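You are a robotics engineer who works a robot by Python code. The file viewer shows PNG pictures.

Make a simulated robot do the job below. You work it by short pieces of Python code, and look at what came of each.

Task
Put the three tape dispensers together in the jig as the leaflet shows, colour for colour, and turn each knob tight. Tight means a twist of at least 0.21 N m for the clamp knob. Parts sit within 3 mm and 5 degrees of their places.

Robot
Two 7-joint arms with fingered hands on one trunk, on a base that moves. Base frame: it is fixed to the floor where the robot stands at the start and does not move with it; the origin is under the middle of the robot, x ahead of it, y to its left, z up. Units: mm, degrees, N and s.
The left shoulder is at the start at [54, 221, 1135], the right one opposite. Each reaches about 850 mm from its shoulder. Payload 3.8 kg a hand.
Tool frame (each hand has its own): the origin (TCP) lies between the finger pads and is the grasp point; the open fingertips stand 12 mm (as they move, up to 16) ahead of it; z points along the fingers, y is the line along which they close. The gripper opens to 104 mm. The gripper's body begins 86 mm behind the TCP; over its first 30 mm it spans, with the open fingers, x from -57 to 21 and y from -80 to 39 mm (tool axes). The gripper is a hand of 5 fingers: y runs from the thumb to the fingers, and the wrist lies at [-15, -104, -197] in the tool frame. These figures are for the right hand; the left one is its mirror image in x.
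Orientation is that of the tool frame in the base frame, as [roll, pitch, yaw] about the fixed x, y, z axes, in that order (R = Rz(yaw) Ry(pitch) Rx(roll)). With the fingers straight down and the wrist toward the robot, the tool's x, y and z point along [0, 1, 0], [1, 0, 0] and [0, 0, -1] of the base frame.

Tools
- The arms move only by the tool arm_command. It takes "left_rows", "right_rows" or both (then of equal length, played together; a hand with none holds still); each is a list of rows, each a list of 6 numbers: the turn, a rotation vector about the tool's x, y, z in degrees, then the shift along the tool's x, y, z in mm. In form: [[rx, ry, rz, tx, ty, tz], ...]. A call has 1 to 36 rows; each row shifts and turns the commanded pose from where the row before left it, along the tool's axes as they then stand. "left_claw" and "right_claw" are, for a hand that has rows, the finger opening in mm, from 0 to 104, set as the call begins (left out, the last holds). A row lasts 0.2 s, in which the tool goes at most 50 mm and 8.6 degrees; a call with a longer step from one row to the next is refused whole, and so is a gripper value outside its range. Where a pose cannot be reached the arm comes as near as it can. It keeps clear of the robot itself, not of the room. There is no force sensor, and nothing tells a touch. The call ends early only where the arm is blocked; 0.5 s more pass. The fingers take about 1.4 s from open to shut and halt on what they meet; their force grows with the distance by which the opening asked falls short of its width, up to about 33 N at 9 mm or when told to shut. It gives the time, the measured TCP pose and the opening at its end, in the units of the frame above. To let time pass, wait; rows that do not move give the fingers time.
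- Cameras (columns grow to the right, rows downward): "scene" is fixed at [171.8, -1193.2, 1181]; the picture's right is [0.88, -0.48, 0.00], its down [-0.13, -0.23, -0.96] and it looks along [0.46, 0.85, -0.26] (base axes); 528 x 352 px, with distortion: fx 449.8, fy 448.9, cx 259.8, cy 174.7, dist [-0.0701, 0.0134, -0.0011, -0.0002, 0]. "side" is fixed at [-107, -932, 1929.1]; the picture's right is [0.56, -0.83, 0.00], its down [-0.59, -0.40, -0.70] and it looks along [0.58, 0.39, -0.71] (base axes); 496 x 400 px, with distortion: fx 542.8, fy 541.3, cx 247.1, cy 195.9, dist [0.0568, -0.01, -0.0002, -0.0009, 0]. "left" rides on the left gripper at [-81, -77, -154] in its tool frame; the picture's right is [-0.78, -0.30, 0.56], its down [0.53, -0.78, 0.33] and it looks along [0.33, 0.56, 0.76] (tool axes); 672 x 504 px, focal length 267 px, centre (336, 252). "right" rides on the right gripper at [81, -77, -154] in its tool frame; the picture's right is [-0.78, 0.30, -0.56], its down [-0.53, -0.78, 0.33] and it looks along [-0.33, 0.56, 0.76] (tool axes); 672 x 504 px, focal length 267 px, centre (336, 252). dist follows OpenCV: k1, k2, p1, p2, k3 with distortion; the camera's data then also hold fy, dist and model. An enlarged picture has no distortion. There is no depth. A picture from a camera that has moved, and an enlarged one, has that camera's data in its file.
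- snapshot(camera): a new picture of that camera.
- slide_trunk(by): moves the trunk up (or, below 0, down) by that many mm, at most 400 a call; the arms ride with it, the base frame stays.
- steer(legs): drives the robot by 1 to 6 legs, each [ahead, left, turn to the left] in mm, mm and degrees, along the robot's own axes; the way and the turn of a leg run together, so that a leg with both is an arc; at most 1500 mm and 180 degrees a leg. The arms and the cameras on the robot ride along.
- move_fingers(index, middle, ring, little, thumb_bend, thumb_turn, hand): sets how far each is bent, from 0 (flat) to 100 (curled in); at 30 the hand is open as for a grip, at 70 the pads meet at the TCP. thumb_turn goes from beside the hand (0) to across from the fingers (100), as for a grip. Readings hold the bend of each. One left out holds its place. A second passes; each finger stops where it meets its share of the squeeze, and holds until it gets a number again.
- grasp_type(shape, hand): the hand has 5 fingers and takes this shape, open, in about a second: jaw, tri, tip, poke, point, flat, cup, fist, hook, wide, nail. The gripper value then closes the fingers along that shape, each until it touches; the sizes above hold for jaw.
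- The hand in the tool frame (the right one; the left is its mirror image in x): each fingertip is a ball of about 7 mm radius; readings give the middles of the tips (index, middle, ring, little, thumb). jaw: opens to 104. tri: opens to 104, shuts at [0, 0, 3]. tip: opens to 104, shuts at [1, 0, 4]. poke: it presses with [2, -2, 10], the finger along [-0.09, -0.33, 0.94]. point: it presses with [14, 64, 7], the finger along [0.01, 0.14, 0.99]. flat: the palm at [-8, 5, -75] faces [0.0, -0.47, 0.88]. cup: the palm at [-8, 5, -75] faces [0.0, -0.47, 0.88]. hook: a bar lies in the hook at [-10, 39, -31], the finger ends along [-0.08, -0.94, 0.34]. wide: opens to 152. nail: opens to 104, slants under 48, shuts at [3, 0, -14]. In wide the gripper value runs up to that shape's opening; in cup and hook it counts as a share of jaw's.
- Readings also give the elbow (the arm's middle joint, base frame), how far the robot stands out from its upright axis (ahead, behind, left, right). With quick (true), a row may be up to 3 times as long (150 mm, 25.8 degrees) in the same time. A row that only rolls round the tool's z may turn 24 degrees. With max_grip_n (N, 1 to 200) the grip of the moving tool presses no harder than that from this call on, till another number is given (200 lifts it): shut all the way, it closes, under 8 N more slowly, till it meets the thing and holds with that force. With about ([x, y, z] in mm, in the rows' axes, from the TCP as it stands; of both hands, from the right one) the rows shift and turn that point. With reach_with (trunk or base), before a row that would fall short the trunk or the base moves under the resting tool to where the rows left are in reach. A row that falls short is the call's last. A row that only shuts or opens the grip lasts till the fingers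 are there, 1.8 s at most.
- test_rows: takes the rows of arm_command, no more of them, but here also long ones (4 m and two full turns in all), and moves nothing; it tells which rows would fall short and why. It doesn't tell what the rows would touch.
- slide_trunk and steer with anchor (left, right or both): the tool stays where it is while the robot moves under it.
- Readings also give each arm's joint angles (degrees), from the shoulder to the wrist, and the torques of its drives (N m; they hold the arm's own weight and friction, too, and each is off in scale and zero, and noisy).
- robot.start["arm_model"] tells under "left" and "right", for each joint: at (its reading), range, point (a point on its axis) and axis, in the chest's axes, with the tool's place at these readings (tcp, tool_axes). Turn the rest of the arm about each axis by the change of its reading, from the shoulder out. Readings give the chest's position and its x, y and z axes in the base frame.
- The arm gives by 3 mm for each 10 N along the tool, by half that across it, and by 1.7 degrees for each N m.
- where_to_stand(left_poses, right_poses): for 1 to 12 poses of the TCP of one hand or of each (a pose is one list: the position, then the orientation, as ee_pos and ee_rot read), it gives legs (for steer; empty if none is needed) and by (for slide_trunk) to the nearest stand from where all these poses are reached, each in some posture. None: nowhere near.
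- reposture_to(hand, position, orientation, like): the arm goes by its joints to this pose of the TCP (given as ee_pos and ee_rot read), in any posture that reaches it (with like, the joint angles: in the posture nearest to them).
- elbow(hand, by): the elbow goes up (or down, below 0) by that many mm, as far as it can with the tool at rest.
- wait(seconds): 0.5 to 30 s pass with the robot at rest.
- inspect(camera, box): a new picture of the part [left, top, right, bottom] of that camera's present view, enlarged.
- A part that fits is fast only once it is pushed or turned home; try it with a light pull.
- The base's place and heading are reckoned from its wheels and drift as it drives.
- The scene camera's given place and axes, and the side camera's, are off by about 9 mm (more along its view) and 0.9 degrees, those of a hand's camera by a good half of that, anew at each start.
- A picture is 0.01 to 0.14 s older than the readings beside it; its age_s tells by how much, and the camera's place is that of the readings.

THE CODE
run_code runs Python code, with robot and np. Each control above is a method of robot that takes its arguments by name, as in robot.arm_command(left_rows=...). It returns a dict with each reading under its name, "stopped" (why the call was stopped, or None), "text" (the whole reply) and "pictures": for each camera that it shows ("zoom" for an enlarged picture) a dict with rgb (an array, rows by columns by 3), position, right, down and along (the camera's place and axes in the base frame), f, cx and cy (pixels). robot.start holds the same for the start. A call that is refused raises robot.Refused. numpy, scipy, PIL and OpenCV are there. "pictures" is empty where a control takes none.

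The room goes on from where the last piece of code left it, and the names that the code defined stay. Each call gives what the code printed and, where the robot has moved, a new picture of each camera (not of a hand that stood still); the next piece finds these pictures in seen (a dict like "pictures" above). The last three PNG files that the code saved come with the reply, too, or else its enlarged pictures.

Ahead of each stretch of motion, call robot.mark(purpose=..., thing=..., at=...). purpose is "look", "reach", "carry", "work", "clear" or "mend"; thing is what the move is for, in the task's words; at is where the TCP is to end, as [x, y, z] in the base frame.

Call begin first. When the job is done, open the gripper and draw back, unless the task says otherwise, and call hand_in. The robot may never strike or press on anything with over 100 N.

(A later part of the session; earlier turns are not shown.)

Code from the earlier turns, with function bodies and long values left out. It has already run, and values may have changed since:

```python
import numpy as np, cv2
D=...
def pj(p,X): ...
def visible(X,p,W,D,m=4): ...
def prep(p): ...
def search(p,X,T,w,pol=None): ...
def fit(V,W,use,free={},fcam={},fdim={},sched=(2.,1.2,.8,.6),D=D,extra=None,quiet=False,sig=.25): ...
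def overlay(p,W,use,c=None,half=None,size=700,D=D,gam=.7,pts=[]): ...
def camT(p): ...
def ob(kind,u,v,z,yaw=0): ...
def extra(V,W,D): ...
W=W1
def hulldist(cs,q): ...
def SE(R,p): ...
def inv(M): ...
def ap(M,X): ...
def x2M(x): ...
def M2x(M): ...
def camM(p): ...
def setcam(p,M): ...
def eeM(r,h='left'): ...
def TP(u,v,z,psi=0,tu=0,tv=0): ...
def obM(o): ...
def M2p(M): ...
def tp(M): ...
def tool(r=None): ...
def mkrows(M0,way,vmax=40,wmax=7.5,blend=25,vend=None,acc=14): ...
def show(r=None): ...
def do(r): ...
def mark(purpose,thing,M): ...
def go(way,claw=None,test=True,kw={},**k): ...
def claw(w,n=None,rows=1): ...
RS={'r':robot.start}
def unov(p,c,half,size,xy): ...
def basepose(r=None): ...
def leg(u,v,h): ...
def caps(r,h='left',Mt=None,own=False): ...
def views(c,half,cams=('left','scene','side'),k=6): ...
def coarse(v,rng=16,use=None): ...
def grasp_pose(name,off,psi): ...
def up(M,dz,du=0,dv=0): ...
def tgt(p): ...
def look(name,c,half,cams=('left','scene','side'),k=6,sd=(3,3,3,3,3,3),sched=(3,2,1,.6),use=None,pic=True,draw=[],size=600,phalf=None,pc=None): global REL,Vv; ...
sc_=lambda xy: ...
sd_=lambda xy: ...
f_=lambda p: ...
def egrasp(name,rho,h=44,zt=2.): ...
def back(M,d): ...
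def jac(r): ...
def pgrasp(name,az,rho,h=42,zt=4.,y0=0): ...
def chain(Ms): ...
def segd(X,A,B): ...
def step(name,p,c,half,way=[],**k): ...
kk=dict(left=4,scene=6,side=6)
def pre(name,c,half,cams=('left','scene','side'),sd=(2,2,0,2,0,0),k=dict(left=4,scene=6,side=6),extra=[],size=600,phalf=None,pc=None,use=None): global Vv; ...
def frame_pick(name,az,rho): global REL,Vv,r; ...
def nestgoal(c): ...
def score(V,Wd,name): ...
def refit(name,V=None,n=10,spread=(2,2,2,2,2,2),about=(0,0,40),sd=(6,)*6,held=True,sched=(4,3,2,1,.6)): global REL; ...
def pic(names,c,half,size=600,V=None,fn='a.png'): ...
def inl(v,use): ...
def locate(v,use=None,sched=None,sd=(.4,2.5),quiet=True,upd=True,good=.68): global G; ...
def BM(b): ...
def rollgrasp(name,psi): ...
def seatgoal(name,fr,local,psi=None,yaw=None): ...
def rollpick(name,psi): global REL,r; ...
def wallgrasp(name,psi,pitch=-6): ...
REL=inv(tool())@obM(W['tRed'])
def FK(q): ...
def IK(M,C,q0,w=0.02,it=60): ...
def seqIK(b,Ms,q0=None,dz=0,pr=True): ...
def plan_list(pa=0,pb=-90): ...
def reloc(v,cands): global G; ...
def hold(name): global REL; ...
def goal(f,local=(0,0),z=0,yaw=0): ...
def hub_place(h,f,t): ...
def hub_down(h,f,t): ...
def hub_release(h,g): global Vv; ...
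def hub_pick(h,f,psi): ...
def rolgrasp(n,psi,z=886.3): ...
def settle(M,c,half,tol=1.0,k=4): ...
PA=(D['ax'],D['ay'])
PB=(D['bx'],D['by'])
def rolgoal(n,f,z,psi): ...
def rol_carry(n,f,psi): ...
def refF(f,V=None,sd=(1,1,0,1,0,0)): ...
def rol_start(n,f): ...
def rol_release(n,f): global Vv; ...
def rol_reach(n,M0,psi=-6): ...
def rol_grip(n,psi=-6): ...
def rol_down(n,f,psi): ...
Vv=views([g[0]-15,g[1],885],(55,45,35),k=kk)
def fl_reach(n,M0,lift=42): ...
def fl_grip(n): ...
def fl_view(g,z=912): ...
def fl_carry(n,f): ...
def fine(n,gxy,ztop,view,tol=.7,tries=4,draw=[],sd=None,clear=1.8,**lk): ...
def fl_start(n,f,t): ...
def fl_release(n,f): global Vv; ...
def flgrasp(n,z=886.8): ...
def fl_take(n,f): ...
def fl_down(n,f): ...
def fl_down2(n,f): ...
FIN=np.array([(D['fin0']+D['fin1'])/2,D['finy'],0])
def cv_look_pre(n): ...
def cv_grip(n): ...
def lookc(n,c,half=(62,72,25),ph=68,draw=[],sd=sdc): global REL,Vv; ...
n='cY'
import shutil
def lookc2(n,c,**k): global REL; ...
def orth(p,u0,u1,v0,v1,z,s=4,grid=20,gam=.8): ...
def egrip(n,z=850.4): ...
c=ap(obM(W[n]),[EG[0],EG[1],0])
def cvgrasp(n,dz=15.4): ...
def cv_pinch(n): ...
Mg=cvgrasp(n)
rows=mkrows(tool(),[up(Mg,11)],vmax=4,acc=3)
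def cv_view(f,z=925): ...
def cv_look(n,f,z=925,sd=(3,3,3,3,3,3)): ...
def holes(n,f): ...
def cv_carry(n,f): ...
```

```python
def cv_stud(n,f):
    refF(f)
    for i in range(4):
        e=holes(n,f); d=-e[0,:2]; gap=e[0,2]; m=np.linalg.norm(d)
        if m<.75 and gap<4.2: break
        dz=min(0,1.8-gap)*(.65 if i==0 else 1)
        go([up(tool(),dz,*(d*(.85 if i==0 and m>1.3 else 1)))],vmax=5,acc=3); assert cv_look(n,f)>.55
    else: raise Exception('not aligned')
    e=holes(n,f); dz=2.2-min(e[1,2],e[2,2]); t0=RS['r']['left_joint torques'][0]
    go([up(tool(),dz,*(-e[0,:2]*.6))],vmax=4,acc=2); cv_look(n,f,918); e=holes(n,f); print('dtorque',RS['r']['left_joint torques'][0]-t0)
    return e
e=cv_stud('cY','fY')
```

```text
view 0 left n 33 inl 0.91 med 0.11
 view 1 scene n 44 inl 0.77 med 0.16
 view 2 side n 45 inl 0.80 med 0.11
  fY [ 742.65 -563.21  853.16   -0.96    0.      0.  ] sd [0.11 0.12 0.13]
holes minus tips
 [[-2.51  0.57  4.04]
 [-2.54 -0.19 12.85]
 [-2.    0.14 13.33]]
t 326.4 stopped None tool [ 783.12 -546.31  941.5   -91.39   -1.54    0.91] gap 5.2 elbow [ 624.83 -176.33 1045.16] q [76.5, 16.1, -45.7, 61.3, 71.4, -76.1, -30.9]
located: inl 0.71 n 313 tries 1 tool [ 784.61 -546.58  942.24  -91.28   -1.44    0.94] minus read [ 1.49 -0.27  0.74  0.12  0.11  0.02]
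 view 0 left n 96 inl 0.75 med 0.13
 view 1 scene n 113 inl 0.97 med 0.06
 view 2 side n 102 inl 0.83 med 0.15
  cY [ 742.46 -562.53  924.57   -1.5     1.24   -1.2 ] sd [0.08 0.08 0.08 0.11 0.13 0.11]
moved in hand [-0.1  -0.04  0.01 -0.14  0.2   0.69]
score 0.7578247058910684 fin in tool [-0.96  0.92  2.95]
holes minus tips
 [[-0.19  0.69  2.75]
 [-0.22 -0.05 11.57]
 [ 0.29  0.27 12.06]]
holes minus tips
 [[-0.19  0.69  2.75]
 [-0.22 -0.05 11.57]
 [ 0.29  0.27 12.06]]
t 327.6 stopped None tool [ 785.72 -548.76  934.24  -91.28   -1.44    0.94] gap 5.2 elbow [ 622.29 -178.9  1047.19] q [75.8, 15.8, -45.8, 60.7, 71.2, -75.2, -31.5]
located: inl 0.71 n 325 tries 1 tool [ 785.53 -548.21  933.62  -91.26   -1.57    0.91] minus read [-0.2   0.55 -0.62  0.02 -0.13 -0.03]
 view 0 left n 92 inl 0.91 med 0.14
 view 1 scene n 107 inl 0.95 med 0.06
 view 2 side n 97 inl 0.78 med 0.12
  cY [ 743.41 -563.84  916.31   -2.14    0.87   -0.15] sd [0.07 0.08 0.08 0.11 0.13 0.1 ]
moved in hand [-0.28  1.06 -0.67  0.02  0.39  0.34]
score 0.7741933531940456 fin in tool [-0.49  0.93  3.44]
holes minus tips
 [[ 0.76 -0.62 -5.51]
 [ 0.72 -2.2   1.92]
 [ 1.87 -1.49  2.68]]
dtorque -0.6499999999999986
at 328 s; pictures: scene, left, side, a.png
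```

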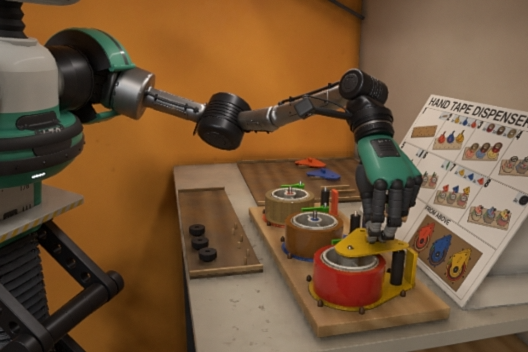

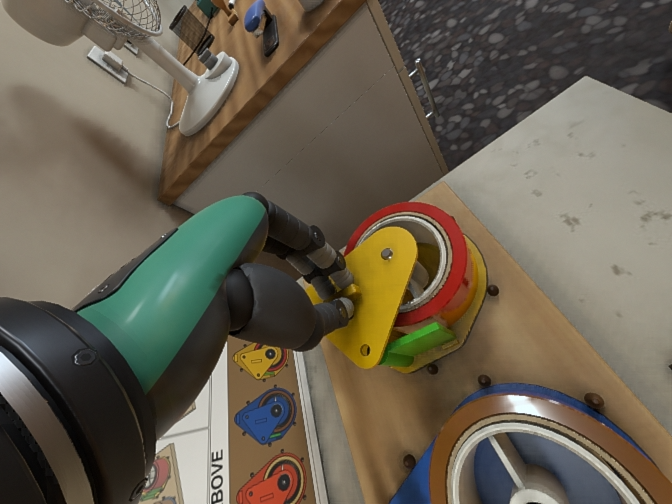

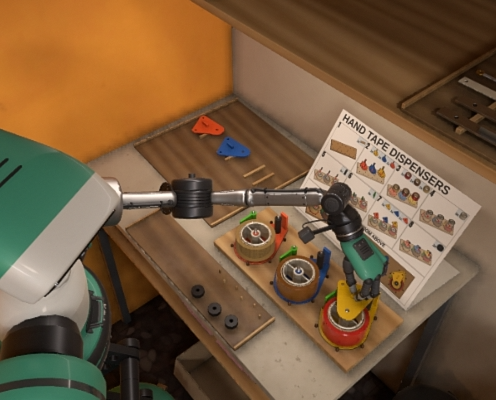

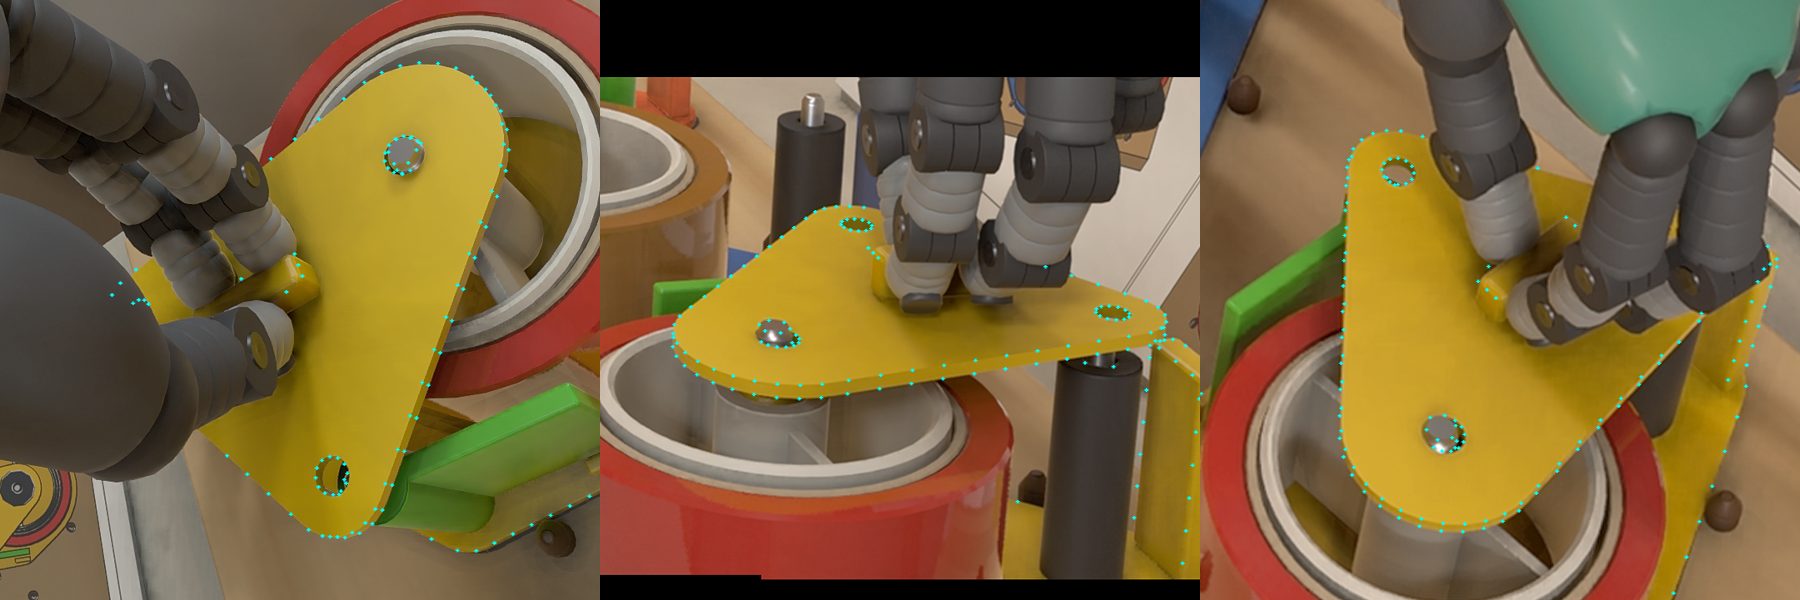

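```python
def cv_pins(n,f):
    for i in range(4):
        refF(f); e=holes(n,f); m=np.linalg.norm(e[1:,:2],axis=1).max()
        if m<.85: break
        p=W[n]['p']; g=goal(f,z=p[2]+min(0,1.5-min(e[1,2],e[2,2]))); g[4:]=p[4:]
        go([tgt(g)],vmax=4,acc=3); assert cv_look(n,f,918)>.55
    else: raise Exception('not aligned')
    t0=RS['r']['left_joint torques'][0]; d=-e[1:,:2].mean(0)*.6
    go([up(tool(),911.3-W[n]['p'][2]-.3,*d)],vmax=3,acc=2); cv_look(n,f,914); e=holes(n,f); print('dtorque',RS['r']['left_joint torques'][0]-t0)
    return e
e=cv_pins('cY','fY')
```

```text
view 0 left n 40 inl 0.85 med 0.08
 view 1 scene n 41 inl 0.68 med 0.26
 view 2 side n 50 inl 0.86 med 0.10
  fY [ 742.6  -563.27  853.16   -0.97    0.      0.  ] sd [0.1  0.11 0.12]
holes minus tips
 [[ 0.82 -0.56 -5.51]
 [ 0.77 -2.12  1.92]
 [ 1.91 -1.42  2.68]]
t 328.3 stopped None tool [ 785.2  -547.05  934.21  -90.16   -1.48    0.78] gap 4.7 elbow [ 623.05 -174.92 1043.23] q [75.4, 16.4, -45.9, 62.0, 70.5, -75.0, -30.0]
located: inl 0.71 n 322 tries 1 tool [ 785.26 -546.56  933.08  -90.21   -1.48    0.82] minus read [ 0.06  0.5  -1.14 -0.05 -0.    0.04]
 view 0 left n 88 inl 0.89 med 0.09
 view 1 scene n 106 inl 0.98 med 0.07
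 view 2 side n 97 inl 0.68 med 0.19
  cY [ 743.57 -563.24  915.2    -0.72    0.41   -0.72] sd [0.08 0.08 0.08 0.11 0.12 0.11]
moved in hand [-0.55 -0.53  0.38  0.12 -0.33 -0.49]
score 0.7636695692331141 fin in tool [-0.6   0.84  3.72]
 view 0 left n 43 inl 0.91 med 0.10
 view 1 scene n 43 inl 0.72 med 0.23
 view 2 side n 55 inl 0.76 med 0.11
  fY [ 742.64 -563.28  853.16   -0.92    0.      0.  ] sd [0.09 0.1  0.12]
holes minus tips
 [[ 0.93  0.04 -6.62]
 [ 0.93  0.3   1.6 ]
 [ 0.74  0.17  1.55]]
t 328.6 stopped None tool [ 785.12 -546.8   933.18  -90.21   -1.68    0.92] gap 4.7 elbow [ 623.5  -174.27 1042.17] q [75.4, 16.4, -45.9, 62.0, 70.6, -75.0, -30.0]
located: inl 0.70 n 320 tries 1 tool [ 785.13 -546.26  932.75  -90.25   -1.57    0.86] minus read [ 0.01  0.55 -0.43 -0.04  0.12 -0.06]
 view 0 left n 90 inl 0.89 med 0.08
 view 1 scene n 109 inl 0.98 med 0.06
 view 2 side n 100 inl 0.80 med 0.15
  cY [ 743.4  -563.04  914.66   -0.62    0.45   -0.94] sd [0.08 0.08 0.08 0.11 0.12 0.11]
moved in hand [ 0.13 -0.26  0.14 -0.02 -0.1  -0.26]
score 0.7980736850617647 fin in tool [-0.72  0.87  3.76]
 view 0 left n 45 inl 0.87 med 0.11
 view 1 scene n 43 inl 0.74 med 0.25
 view 2 side n 57 inl 0.72 med 0.16
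  fY [ 742.62 -563.29  853.16   -0.98    0.      0.  ] sd [0.09 0.1  0.12]
holes minus tips
 [[ 0.78  0.24 -7.15]
 [ 0.78  0.72  1.36]
 [ 0.43  0.5   1.21]]
t 329.1 stopped None tool [ 784.95 -546.    931.35  -90.75   -1.46    0.87] gap 4.7 elbow [ 623.64 -173.84 1042.33] q [75.3, 16.3, -45.9, 61.9, 70.8, -75.2, -30.5]
located: inl 0.72 n 317 tries 1 tool [ 784.38 -547.19  931.1   -90.47   -1.32    0.95] minus read [-0.57 -1.19 -0.26  0.28  0.14  0.08]
 view 0 left n 93 inl 0.72 med 0.13
 view 1 scene n 109 inl 0.60 med 0.15
 view 2 side n 100 inl 0.81 med 0.20
  cY [ 742.2  -563.04  914.39   -0.98    1.44    0.43] sd [0.09 0.09 0.1  0.12 0.17 0.18]
moved in hand [ 0.73  1.29 -0.15 -0.35  0.7   1.38]
refit cY [ 742.29 -563.27  914.62   -0.78    0.4    -0.95] score 0.74
score 0.7422200330620581 fin in tool [-1.07  0.33  2.15]
 view 0 left n 47 inl 0.85 med 0.11
 view 1 scene n 44 inl 0.68 med 0.21
 view 2 side n 59 inl 0.75 med 0.10
  fY [ 742.69 -563.26  853.16   -0.91    0.      0.  ] sd [0.09 0.1  0.11]
holes minus tips
 [[-0.4  -0.01 -7.2 ]
 [-0.41  0.15  1.33]
 [-0.53  0.08  1.13]]
t 329.7 stopped None tool [ 784.69 -546.15  927.2   -90.47   -1.32    0.95] gap 4.7 elbow [ 620.64 -173.31 1041.1 ] q [75.1, 16.2, -45.9, 61.8, 70.6, -74.9, -30.6]
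located: inl 0.68 n 318 tries 4 tool [ 783.82 -548.    928.17  -90.71   -1.18    0.97] minus read [-0.87 -1.85  0.97 -0.24  0.14  0.02]
 view 0 left n 93 inl 0.63 med 0.14
 view 1 scene n 108 inl 0.98 med 0.07
 view 2 side n 100 inl 0.81 med 0.14
  cY [ 741.73 -564.02  911.93   -0.87    0.25   -1.18] sd [0.08 0.09 0.09 0.11 0.13 0.11]
moved in hand [-0.28 -0.25  0.16  0.09 -0.16  0.26]
score 0.7147527836061311 fin in tool [-1.09  0.32  1.79]
holes minus tips
 [[-0.96 -0.77 -9.89]
 [-0.97 -0.72 -1.05]
 [-1.01 -0.74 -1.54]]
dtorque -0.7899999999999991
at 330 s; pictures: scene, left, side, a.png
```

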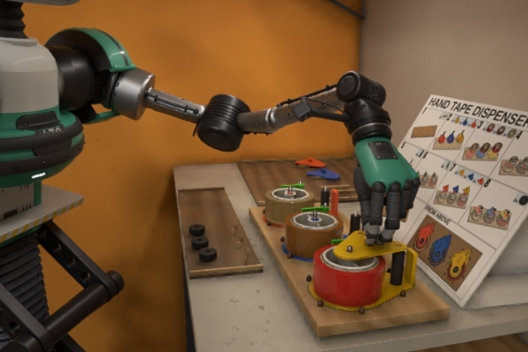

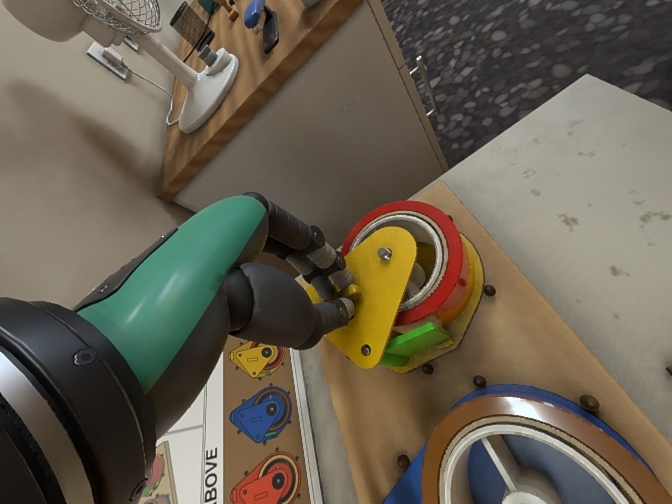

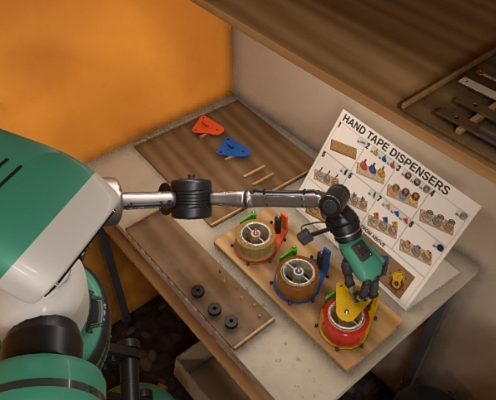

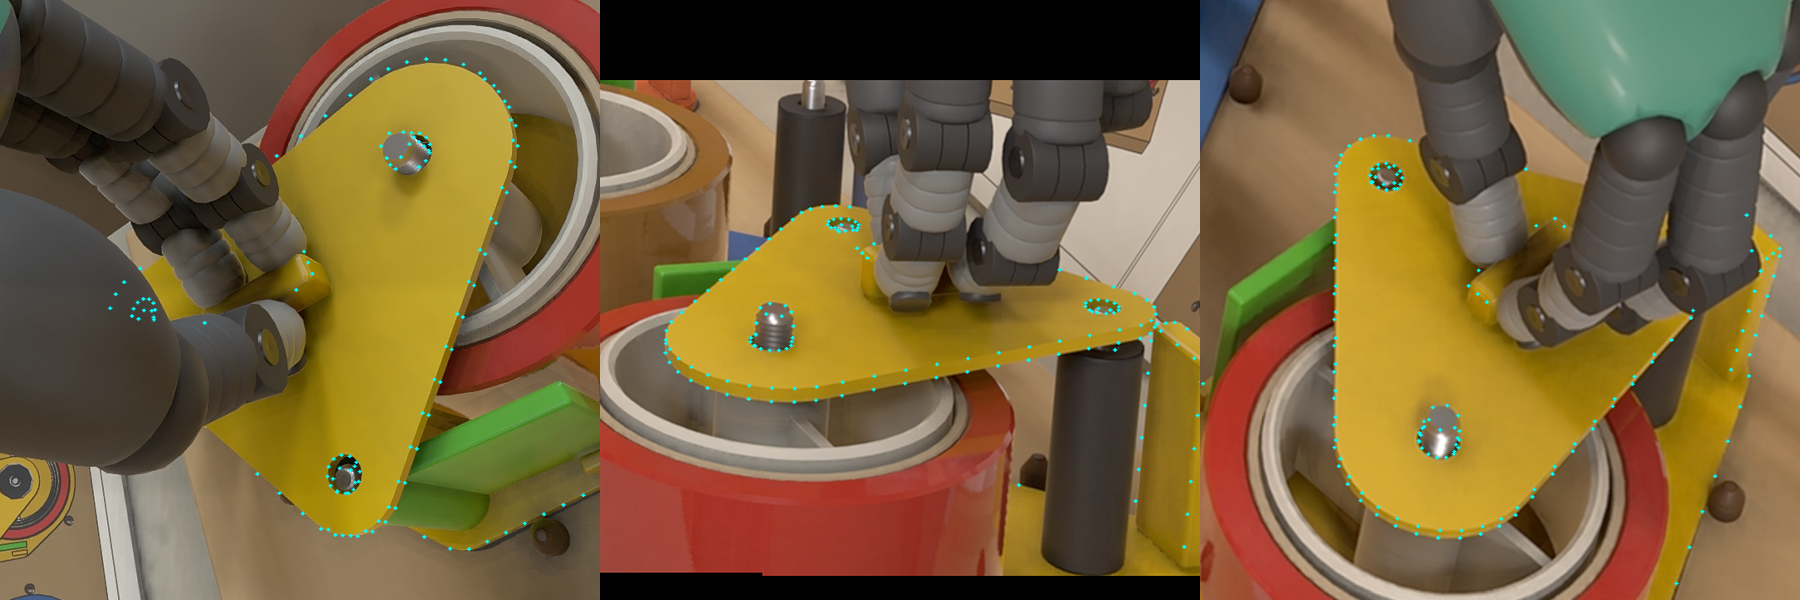

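```python
def cv_seat(n,f):
    refF(f); e=holes(n,f); t0=RS['r']['left_joint torques'][0]
    zc=ap(obM(W[n]),FIN)[2]
    go([up(tool(),906.9-zc,*(-e[:,:2].mean(0)*.7))],vmax=3,acc=2); cv_look(n,f,912); refF(f); e=holes(n,f); print('dtorque',RS['r']['left_joint torques'][0]-t0)
cv_seat('cY','fY')
```

```text
view 0 left n 52 inl 0.81 med 0.13
 view 1 scene n 53 inl 0.58 med 0.24
 view 2 side n 66 inl 0.76 med 0.17
  fY [ 742.68 -563.22  853.16   -0.96    0.      0.  ] sd [0.09 0.1  0.11]
holes minus tips
 [[-0.94 -0.81 -9.89]
 [-0.96 -0.7  -1.05]
 [-1.04 -0.75 -1.54]]
t 330.7 stopped None tool [ 783.94 -549.2   924.17  -90.81   -1.28    0.78] gap 4.7 elbow [ 618.01 -177.89 1042.19] q [74.8, 16.0, -45.9, 61.2, 70.6, -74.4, -31.2]
located: inl 0.69 n 326 tries 2 tool [ 784.94 -547.81  923.7   -90.91   -1.4     0.92] minus read [ 1.01  1.39 -0.46 -0.1  -0.12  0.15]
 view 0 left n 82 inl 0.76 med 0.14
 view 1 scene n 101 inl 0.98 med 0.06
 view 2 side n 94 inl 0.87 med 0.17
  cY [ 742.51 -563.99  908.26   -1.04   -0.38    0.42] sd [0.08 0.09 0.09 0.12 0.14 0.11]
moved in hand [-0.43  1.65  0.03 -0.29 -0.24  0.79]
score 0.7581042650060104 fin in tool [-1.    0.43  2.31]
 view 0 left n 52 inl 0.88 med 0.17
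 view 1 scene n 63 inl 0.75 med 0.20
 view 2 side n 67 inl 0.81 med 0.15
  fY [ 742.64 -563.26  853.16   -0.98    0.      0.  ] sd [0.08 0.09 0.11]
holes minus tips
 [[ -0.13  -0.73 -13.55]
 [ -0.14  -0.81  -6.83]
 [ -0.08  -0.78  -6.94]]
dtorque -2.210000000000001
at 331 s; pictures: scene, left, side, a.png
```

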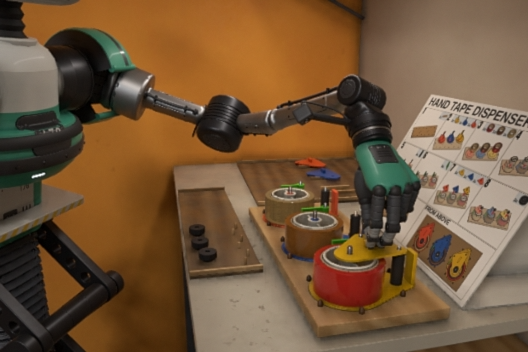

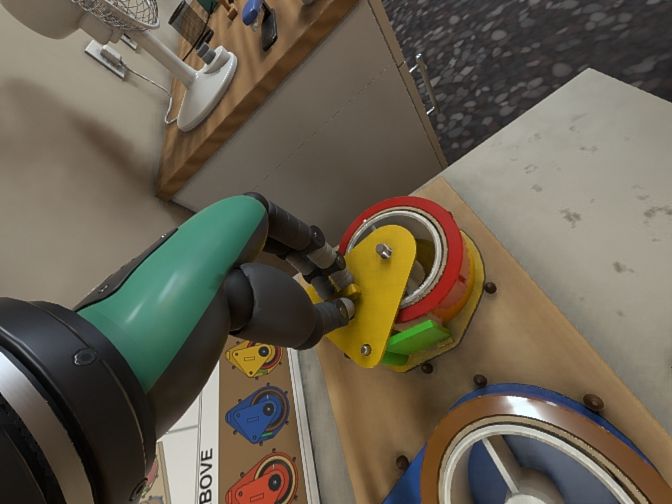

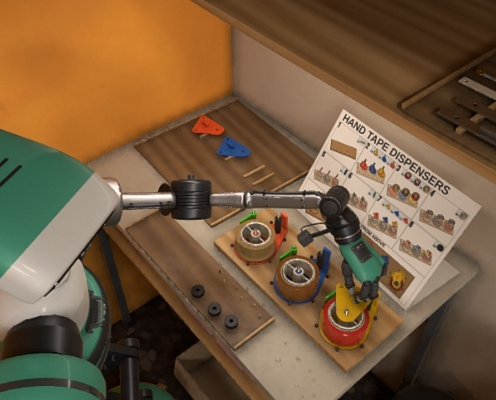

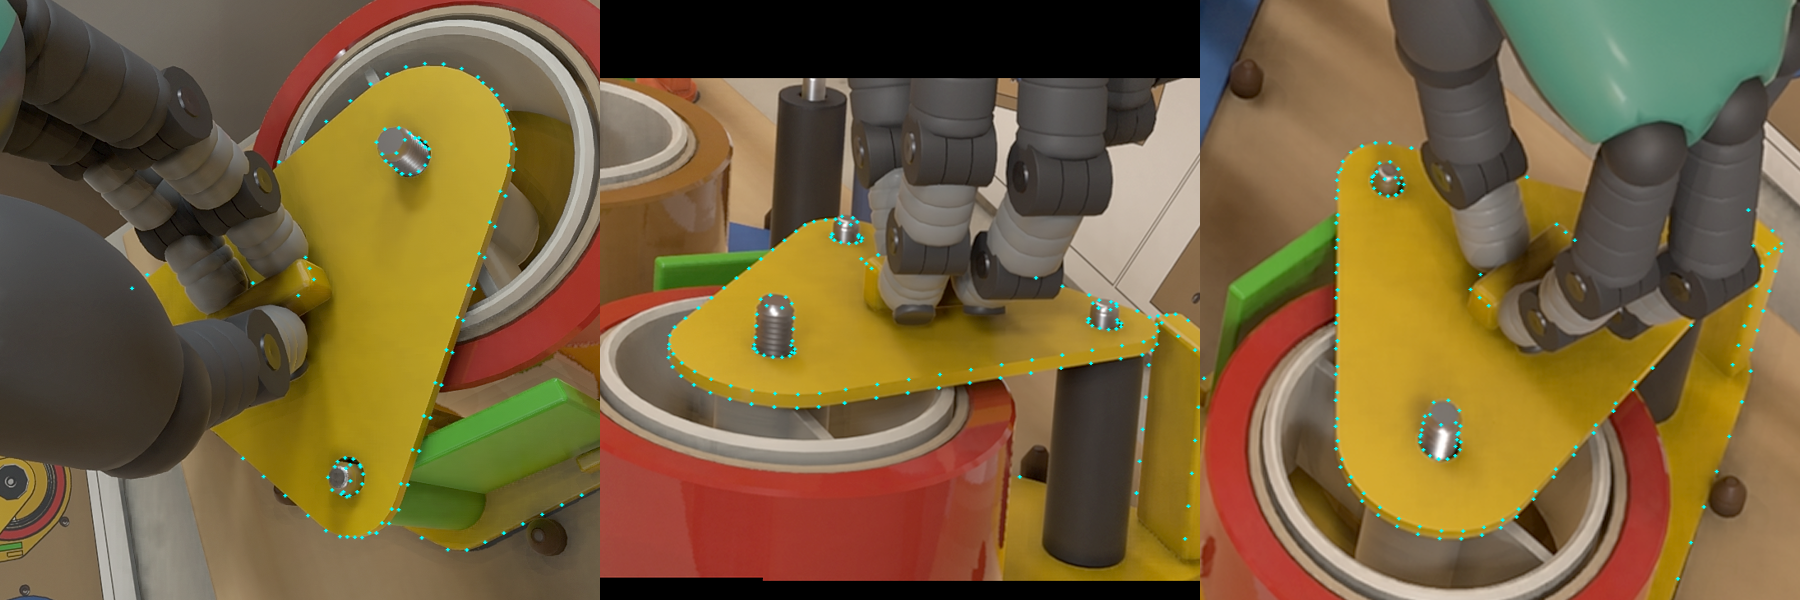

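```python
def cv_release(n,f):
    global Vv
    M0=tool(); mark('clear',{'cY':'yellow','cB':'blue','cR':'red'}[n]+' cover',up(M0,40))
    do(robot.arm_command(left_rows=[[0]*6,[0,0,0,0,0,-1.5],[0,0,0,0,0,-2.5]],left_claw=18))
    view,lk=cv_view(f,912); Vv=views(*view,k=kk)
    V2,W2,_=fit(Vv,W,[n,f],free={n:(1,1,2,1,1,1),f:(1,1,0,1,0,0)},fcam={0:(.15,.15,.15,1.5,1.5,1.5)},sched=(3,2,1,.6)); W[n]=W2[n]; W[f]=W2[f]; s=score(V2,W,n); print(s); holes(n,f)
    pic([n],lk['pc'],66,V=V2,fn='b.png')
    assert abs(W[n]['p'][2]-908.1)<1.2 and np.hypot(*W[n]['p'][4:])<1.5 and s>.5
    return tool()
def cv_reach(n,M0):
    Mg=cvgrasp(n); mark('reach',{'cY':'yellow','cB':'blue','cR':'red'}[n]+' cover',Mg)
    way=[up(M0,34),up(Mg,88,-25,-50),up(Mg,45,-3,-6),up(Mg,14)]
    print(chain(way+[Mg]))
    go(way,claw=18,vmax=48,wmax=8,acc=15,blend=22)
    cv_look_pre(n)
M0=cv_release('cY','fY')
cv_reach('cB',M0)
```

```text
t 332.6 stopped None tool [ 785.6  -547.52  925.7   -90.91   -1.29    1.12] gap 19.1 elbow [ 621.67 -175.79 1041.35] q [74.9, 16.1, -45.9, 61.4, 70.6, -74.6, -31.1]
 view 0 left n 163 inl 0.80 med 0.12
 view 1 scene n 161 inl 0.86 med 0.08
 view 2 side n 159 inl 0.85 med 0.17
  cY [ 742.34 -562.73  908.36   -1.     -0.31    0.46] sd [0.1  0.11 0.1  0.12 0.13 0.11]
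  fY [ 742.52 -563.27  853.16   -1.1     0.      0.  ] sd [0.1  0.12 0.11]
  cam 0 [-0.01 -0.09  0.    0.89 -0.07 -0.76] sd [0.12 0.11 0.11 0.39 0.47 0.3 ]
0.7815291465343567
holes minus tips
 [[ -0.18   0.54 -13.46]
 [ -0.18   0.66  -6.78]
 [ -0.27   0.6   -6.8 ]]
every row is in reach
t 337.0 stopped None tool [940.25  87.58 877.06  -2.62   0.03  -1.1 ] gap 17.5 elbow [ 515.25  148.36 1157.62] q [31.9, 95.4, -40.1, 77.3, 88.3, -37.1, 16.5]
located: inl 0.98 n 108 tries 1 tool [940.55  88.7  877.18  -2.51  -0.02  -1.24] minus read [ 0.3   1.11  0.12  0.11 -0.04 -0.14]
 view 0 left n 102 inl 0.98 med 0.08
 view 1 scene n 120 inl 0.92 med 0.06
 view 2 side n 115 inl 0.96 med 0.04
  cB [954.93  45.57 845.97  87.61  -0.01  -0.01] sd [0.09 0.08 0.08 0.12 0.09 0.1 ]
at 337 s; pictures: scene, left, side, b.png, a.png
```

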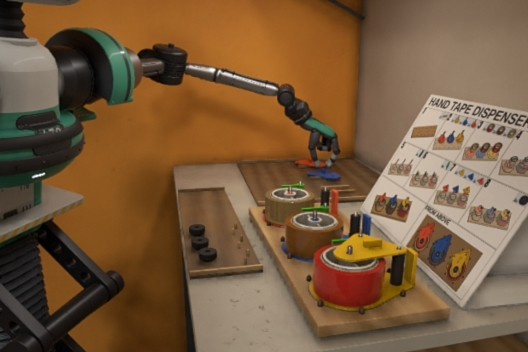

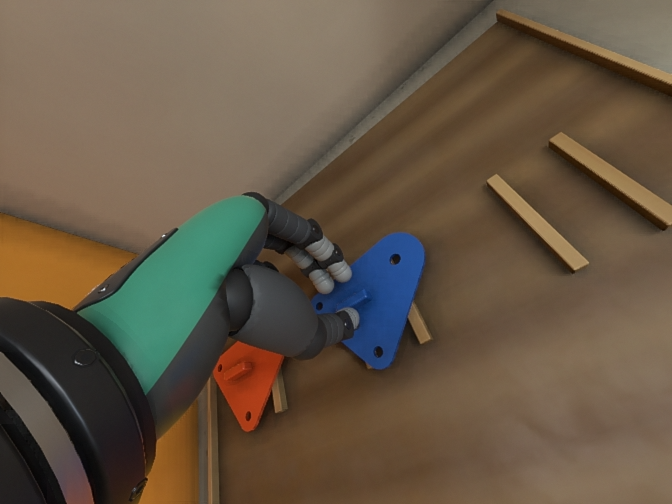

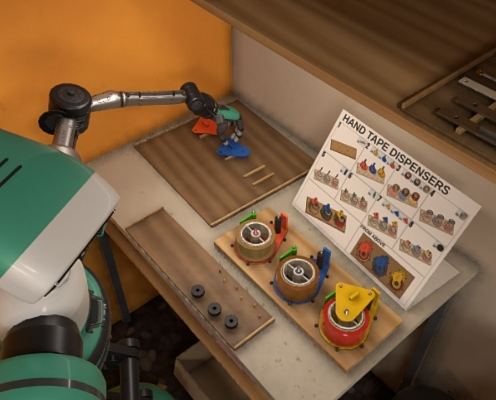

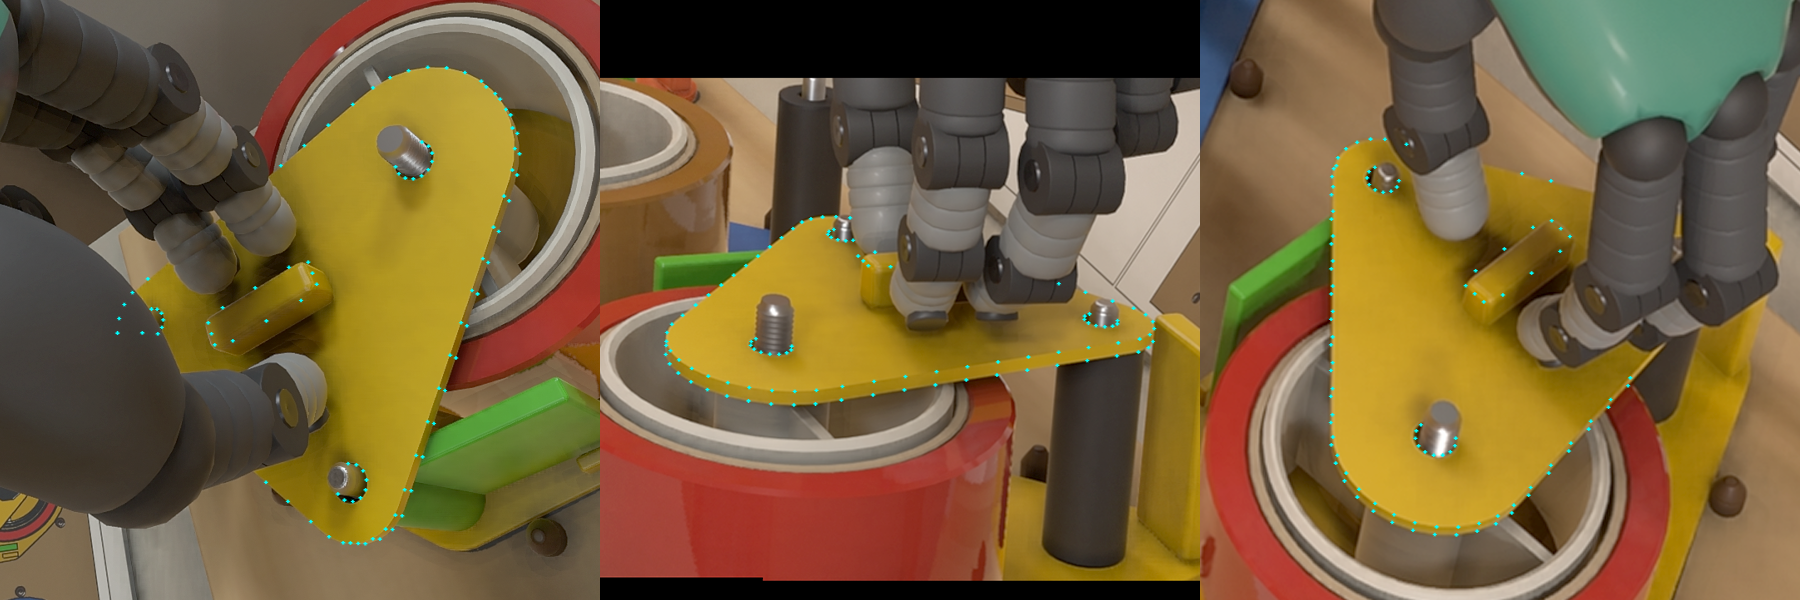

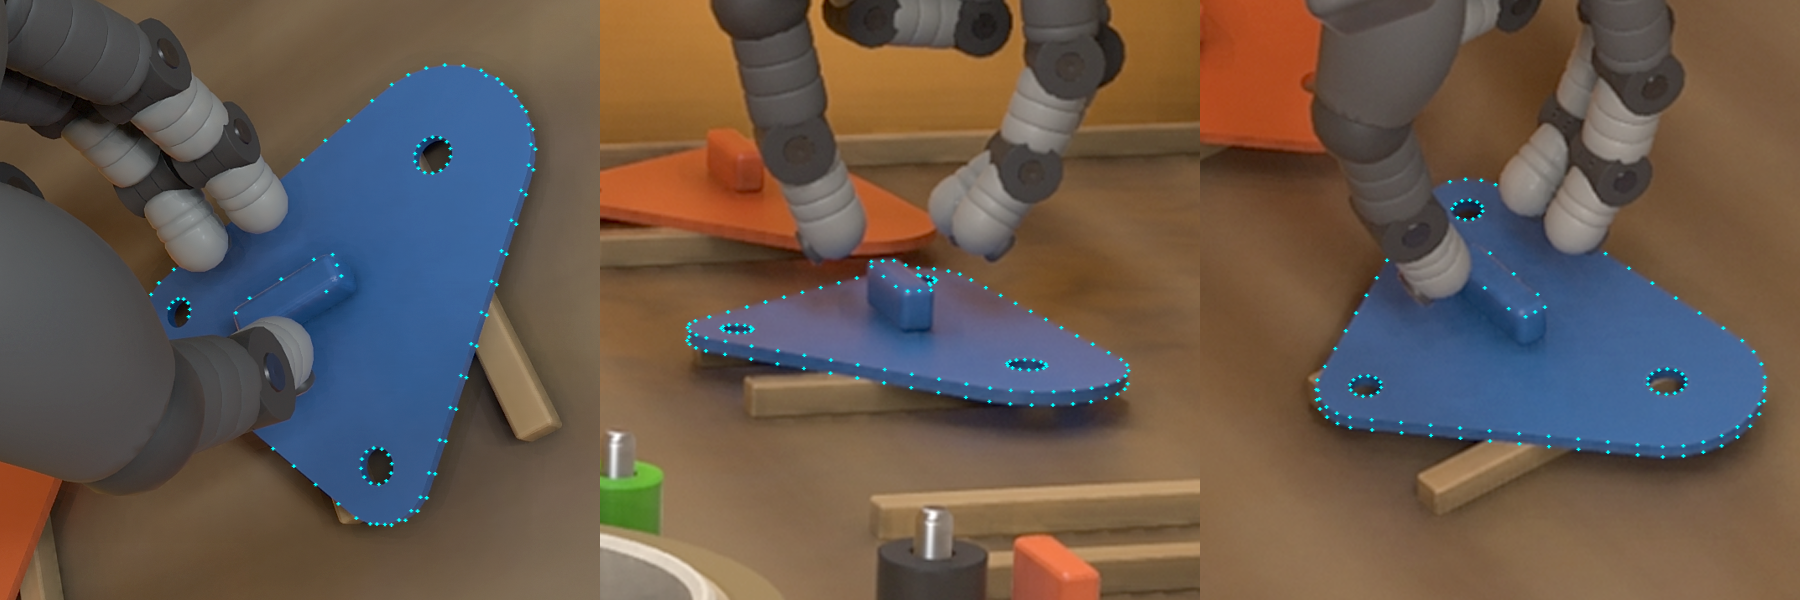

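```python
n,f='cB','fB'
s=cv_pinch(n); ft=ap(REL,FIN+[0,0,D['finh']]); tips=np.array(RS['r']['left_fingertips']); span=tips[:2,1].mean()-tips[4,1]; print('span',span)
assert s>.6 and ft[2]<3.7 and span<20.3
shutil.copy('a.png','b.png')
cv_carry(n,f)
```

```text
located: inl 0.97 n 109 tries 1 tool [940.48  88.72 877.28  -2.51  -0.06  -1.31] minus read [-0.07  0.03  0.11  0.   -0.04 -0.07]
t 338.4 stopped None tool [939.91  86.18 862.89  -2.21  -0.13  -0.91] gap 17.5 elbow [ 518.15  146.53 1148.09] q [31.4, 93.7, -40.1, 76.8, 86.2, -36.7, 17.8]
located: inl 0.88 n 113 tries 1 tool [940.21  85.68 863.38  -2.28  -0.05  -0.99] minus read [ 0.3  -0.5   0.49 -0.08  0.09 -0.09]
off [ 1.35  0.99 -2.02] [5.92, 14.47, 8.64, -1.41, -0.21, 0.71, -0.05] [5.53, 12.9, 7.62, -1.71, -0.14, 0.54, -0.17]
t 339.3 stopped None tool [942.21  86.67 861.98  -2.28  -0.05  -0.99] gap 19.6 elbow [ 519.54  148.74 1146.64] q [31.5, 93.3, -39.9, 76.4, 86.0, -36.9, 17.7]
t 341.0 stopped None tool [942.54  86.24 863.88  -2.18  -0.05  -1.09] gap 2.5 elbow [ 519.54  148.74 1146.64] q [31.5, 93.3, -39.9, 76.5, 86.0, -36.9, 17.7]
 view 0 left n 95 inl 0.88 med 0.07
 view 1 scene n 99 inl 0.91 med 0.06
 view 2 side n 110 inl 0.95 med 0.04
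  cB [957.37  45.57 845.92  87.43   0.04  -0.05] sd [0.13 0.15 0.1  0.16 0.11 0.12]
  cam 0 [-0.02  0.08  0.    1.49  0.52 -0.4 ] sd [0.14 0.14 0.12 0.47 0.49 0.39]
moved in hand [-0.09 -0.1  -0.16  1.29 -3.65  0.8 ] tool [941.32  85.12 863.01  -2.2   -0.1   -1.03] score 0.8498453771280164
fin in tool [2.19 1.39 3.53] [[-9.0, 10.2, 4.2], [9.0, 9.8, 3.6], [25.4, -7.4, -60.5], [35.2, -8.1, -66.5], [0.2, -8.4, 3.0]]
[4.19, 12.39, 6.3, -1.02, -0.15, 0.05, -0.14]
span 18.4
t 344.7 stopped None tool [ 780.57 -396.34  939.95  -88.58   -1.21    0.27] gap 2.7 elbow [ 621.08  -31.37 1029.55] q [63.7, 43.3, -40.5, 91.1, 80.8, -77.6, -26.0]
located: inl 0.83 n 526 tries 1 tool [ 778.93 -397.25  940.34  -88.79   -1.33    0.19] minus read [-1.64 -0.91  0.38 -0.21 -0.12 -0.08]
 view 0 left n 100 inl 0.80 med 0.16
 view 1 scene n 103 inl 0.99 med 0.08
 view 2 side n 108 inl 0.89 med 0.11
  cB [ 739.79 -414.07  923.74   -1.47   -1.11    0.08] sd [0.07 0.08 0.08 0.11 0.13 0.09]
moved in hand [-0.78 -0.04 -2.31 -0.54  1.66  0.3 ]
score 0.7603185586591922 fin in tool [2.27 1.22 3.41]
holes minus tips
 [[-2.44  0.11  1.87]
 [-2.46 -2.92  9.08]
 [-0.27 -1.51  8.05]]
at 345 s; pictures: scene, left, side, b.png, a.png
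```

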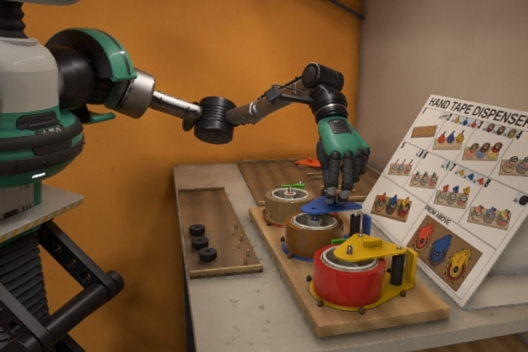

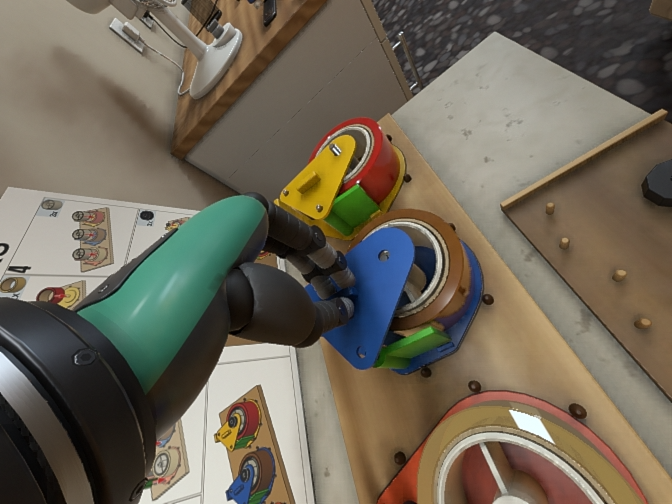

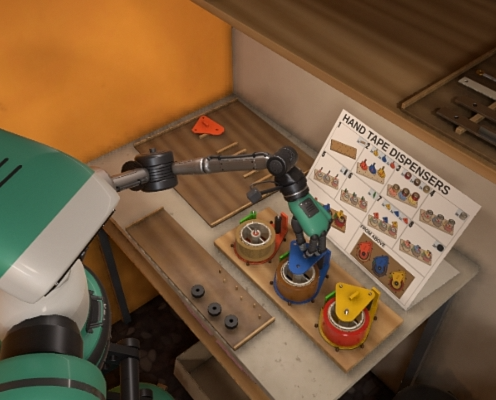

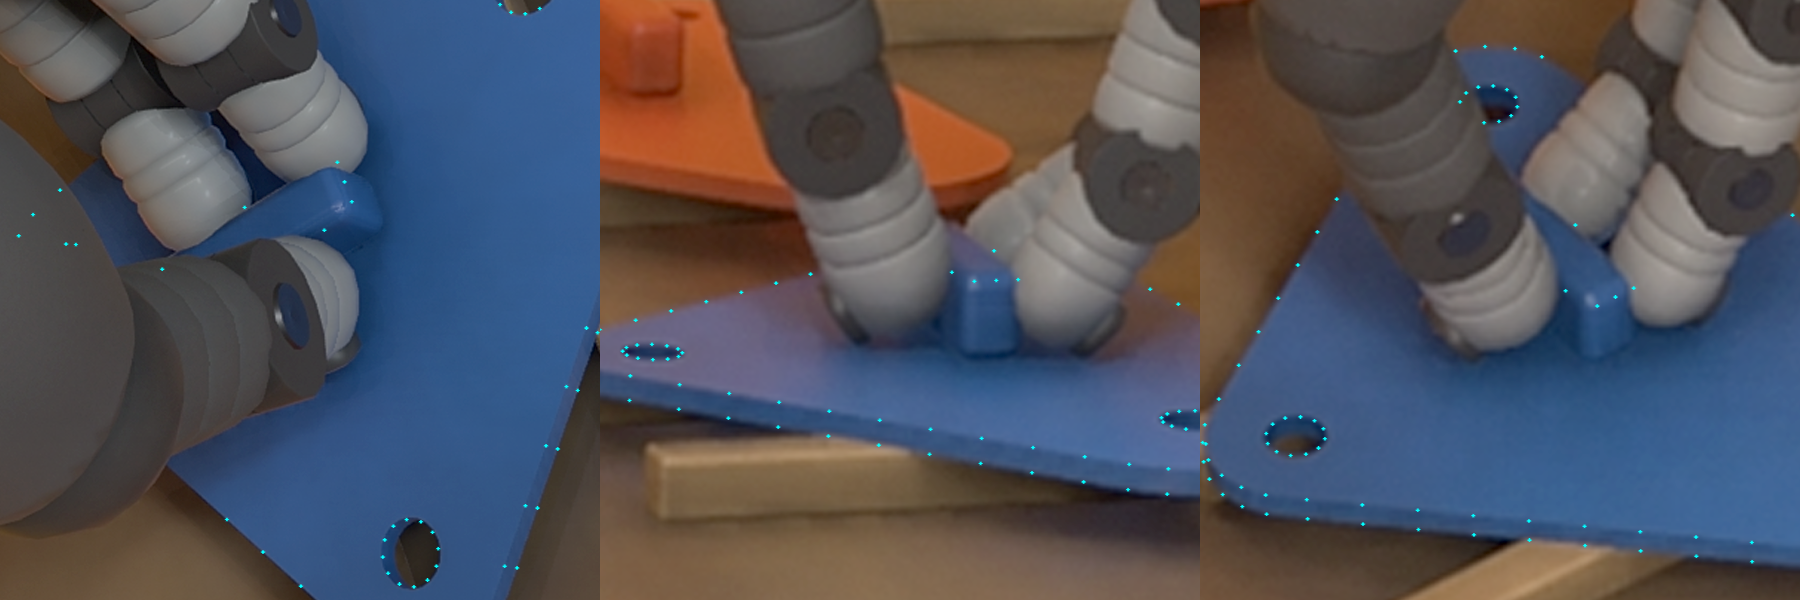

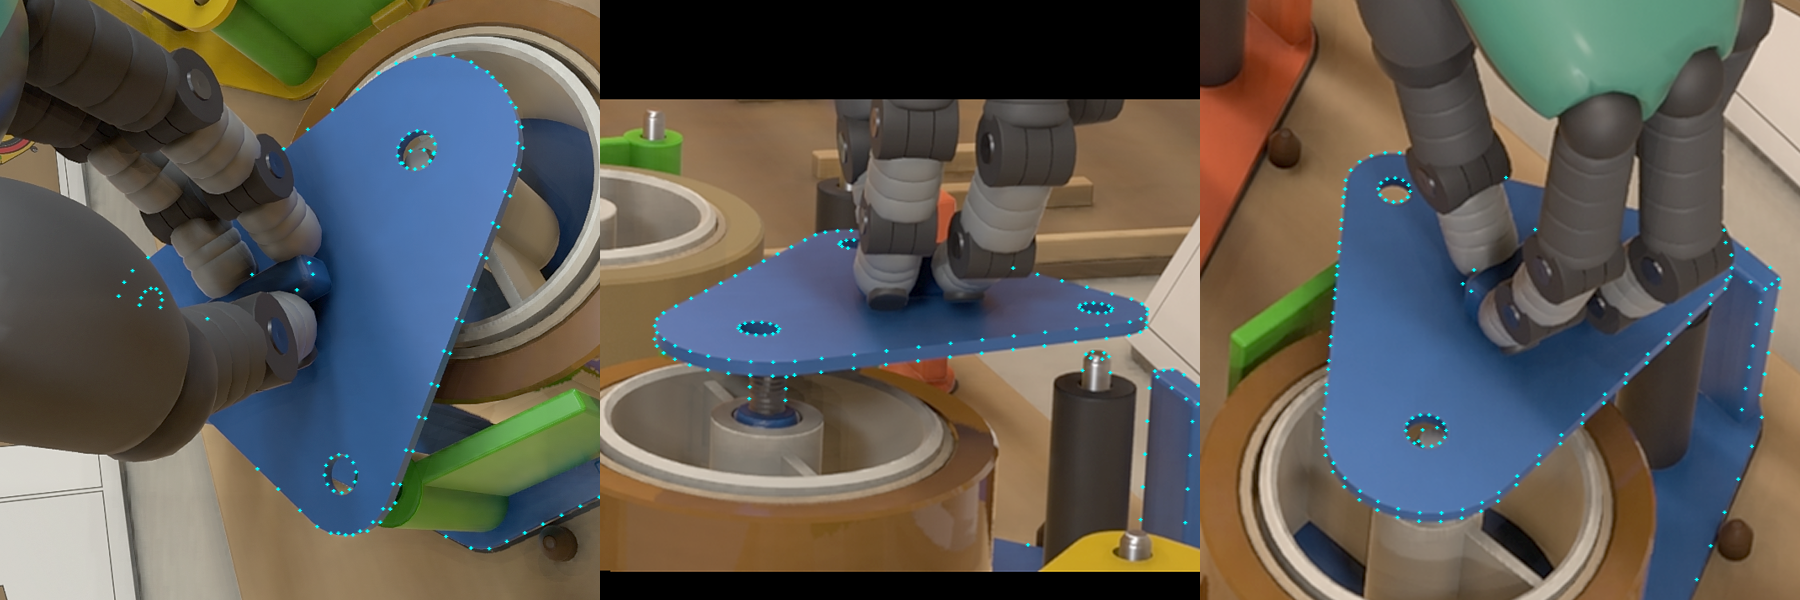

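```python
def cv_stud(n,f):
    refF(f)
    for i in range(4):
        e=holes(n,f); d=-e[0,:2]; gap=e[0,2]; m=np.linalg.norm(d); p=W[n]['p']; dy=W[f]['p'][3]-p[3]
        if m<.85 and gap<4.2 and abs(dy)<1.2: break
        dz=min(0,1.8-gap)*(.65 if i==0 else 1); g=p.copy(); g[:2]+=d*(.85 if i==0 and m>1.3 else 1); g[2]+=dz
        if abs(dy)>.5: g[3]+=dy
        go([tgt(g)],vmax=5,acc=3); assert cv_look(n,f)>.55
    else: raise Exception('not aligned')
    dz=2.2-min(e[1,2],e[2,2]); t0=RS['r']['left_joint torques'][0]
    go([up(tool(),dz,*(-e[:,:2].mean(0)*.6))],vmax=4,acc=2); cv_look(n,f,918); e=holes(n,f); print('dtorque',RS['r']['left_joint torques'][0]-t0)
    assert e[0,2]<-2.5 and np.hypot(*W[n]['p'][4:])<3.5
    return e
def cv_pins(n,f):
    for i in range(4):
        refF(f); e=holes(n,f); m=np.linalg.norm(e[1:,:2],axis=1).max()
        if m<1.05: break
        p=W[n]['p']; g=goal(f,z=p[2]+min(0,1.5-min(e[1,2],e[2,2]))); g[4:]=p[4:]
        go([tgt(g)],vmax=4,acc=3); assert cv_look(n,f,918)>.55
    else: raise Exception('not aligned')
    t0=RS['r']['left_joint torques'][0]; d=-e[1:,:2].mean(0)*.7
    go([up(tool(),-2.8-max(e[1,2],e[2,2]),*d)],vmax=3,acc=2); cv_look(n,f,914); e=holes(n,f); print('dtorque',RS['r']['left_joint torques'][0]-t0)
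    return e
e=cv_stud(n,f); e=cv_pins(n,f)
```

```text
view 0 left n 35 inl 0.97 med 0.12
 view 1 scene n 42 inl 0.79 med 0.14
 view 2 side n 42 inl 0.64 med 0.27
  fB [ 742.3  -414.28  853.21    0.83    0.      0.  ] sd [0.1  0.13 0.15]
holes minus tips
 [[-2.52  0.22  1.87]
 [-2.53 -2.85  9.08]
 [-0.33 -1.42  8.05]]
t 345.4 stopped None tool [ 780.45 -397.13  940.04  -86.89   -0.73    0.18] gap 2.7 elbow [ 619.68  -28.47 1027.15] q [63.6, 43.7, -40.7, 91.8, 79.5, -77.3, -23.7]
located: inl 0.82 n 515 tries 1 tool [ 780.64 -395.41  939.81  -86.77   -1.05    0.04] minus read [ 0.19  1.73 -0.22  0.12 -0.31 -0.14]
 view 0 left n 90 inl 0.90 med 0.16
 view 1 scene n 105 inl 0.99 med 0.08
 view 2 side n 107 inl 0.90 med 0.10
  cB [ 742.15 -413.45  923.15    0.55   -0.83   -0.03] sd [0.07 0.08 0.07 0.11 0.13 0.09]
moved in hand [-0.    0.04  0.    0.01  0.05  0.1 ]
score 0.7939261753921637 fin in tool [2.29 1.16 3.34]
holes minus tips
 [[-0.15  0.83  1.28]
 [-0.14  0.45  8.58]
 [ 0.12  0.63  7.78]]
t 346.4 stopped None tool [ 780.64 -395.03  933.21  -86.77   -1.05    0.14] gap 2.7 elbow [ 619.18  -26.55 1022.03] q [63.0, 43.6, -40.8, 91.6, 79.3, -76.8, -24.1]
located: inl 0.84 n 521 tries 1 tool [ 781.1  -395.98  934.88  -86.72   -0.91    0.02] minus read [ 0.46 -0.95  1.68  0.05  0.14 -0.12]
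 view 0 left n 97 inl 0.84 med 0.16
 view 1 scene n 103 inl 0.99 med 0.09
 view 2 side n 108 inl 0.87 med 0.10
  cB [ 742.55 -413.95  918.31    0.55   -0.72    0.01] sd [0.08 0.08 0.08 0.11 0.13 0.1 ]
moved in hand [-0.02  0.06 -0.05 -0.08  0.07  0.15]
score 0.7611818448767669 fin in tool [2.24 1.12 3.24]
holes minus tips
 [[ 0.25  0.33 -3.56]
 [ 0.25 -0.05  3.69]
 [ 0.52  0.13  3.02]]
dtorque -0.5500000000000007
 view 0 left n 42 inl 0.93 med 0.12
 view 1 scene n 40 inl 0.80 med 0.16
 view 2 side n 49 inl 0.63 med 0.26
  fB [ 742.25 -414.46  853.21    0.94    0.      0.  ] sd [0.1  0.12 0.15]
holes minus tips
 [[ 0.3   0.51 -3.56]
 [ 0.31 -0.01  3.69]
 [ 0.68  0.23  3.02]]
t 347.5 stopped None tool [ 780.66 -396.55  929.28  -86.72   -0.91    0.02] gap 2.7 elbow [ 619.41  -27.88 1023.73] q [62.3, 43.7, -40.9, 91.6, 79.1, -76.1, -24.4]
located: inl 0.85 n 505 tries 1 tool [ 780.78 -396.02  927.95  -86.67   -0.84   -0.  ] minus read [ 0.13  0.53 -1.33  0.04  0.08 -0.02]
 view 0 left n 90 inl 0.88 med 0.13
 view 1 scene n 99 inl 0.96 med 0.09
 view 2 side n 102 inl 0.85 med 0.09
  cB [ 742.33 -414.07  911.29    0.76   -0.67   -0.05] sd [0.08 0.09 0.08 0.11 0.13 0.1 ]
moved in hand [-0.03 -0.04  0.16  0.07 -0.07 -0.05]
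score 0.768988189464186 fin in tool [2.25 1.06 3.27]
holes minus tips
 [[  0.07   0.39 -10.58]
 [  0.08   0.15  -3.25]
 [  0.25   0.26  -3.91]]
dtorque -0.11999999999999922
at 348 s; pictures: scene, left, side, a.png
```

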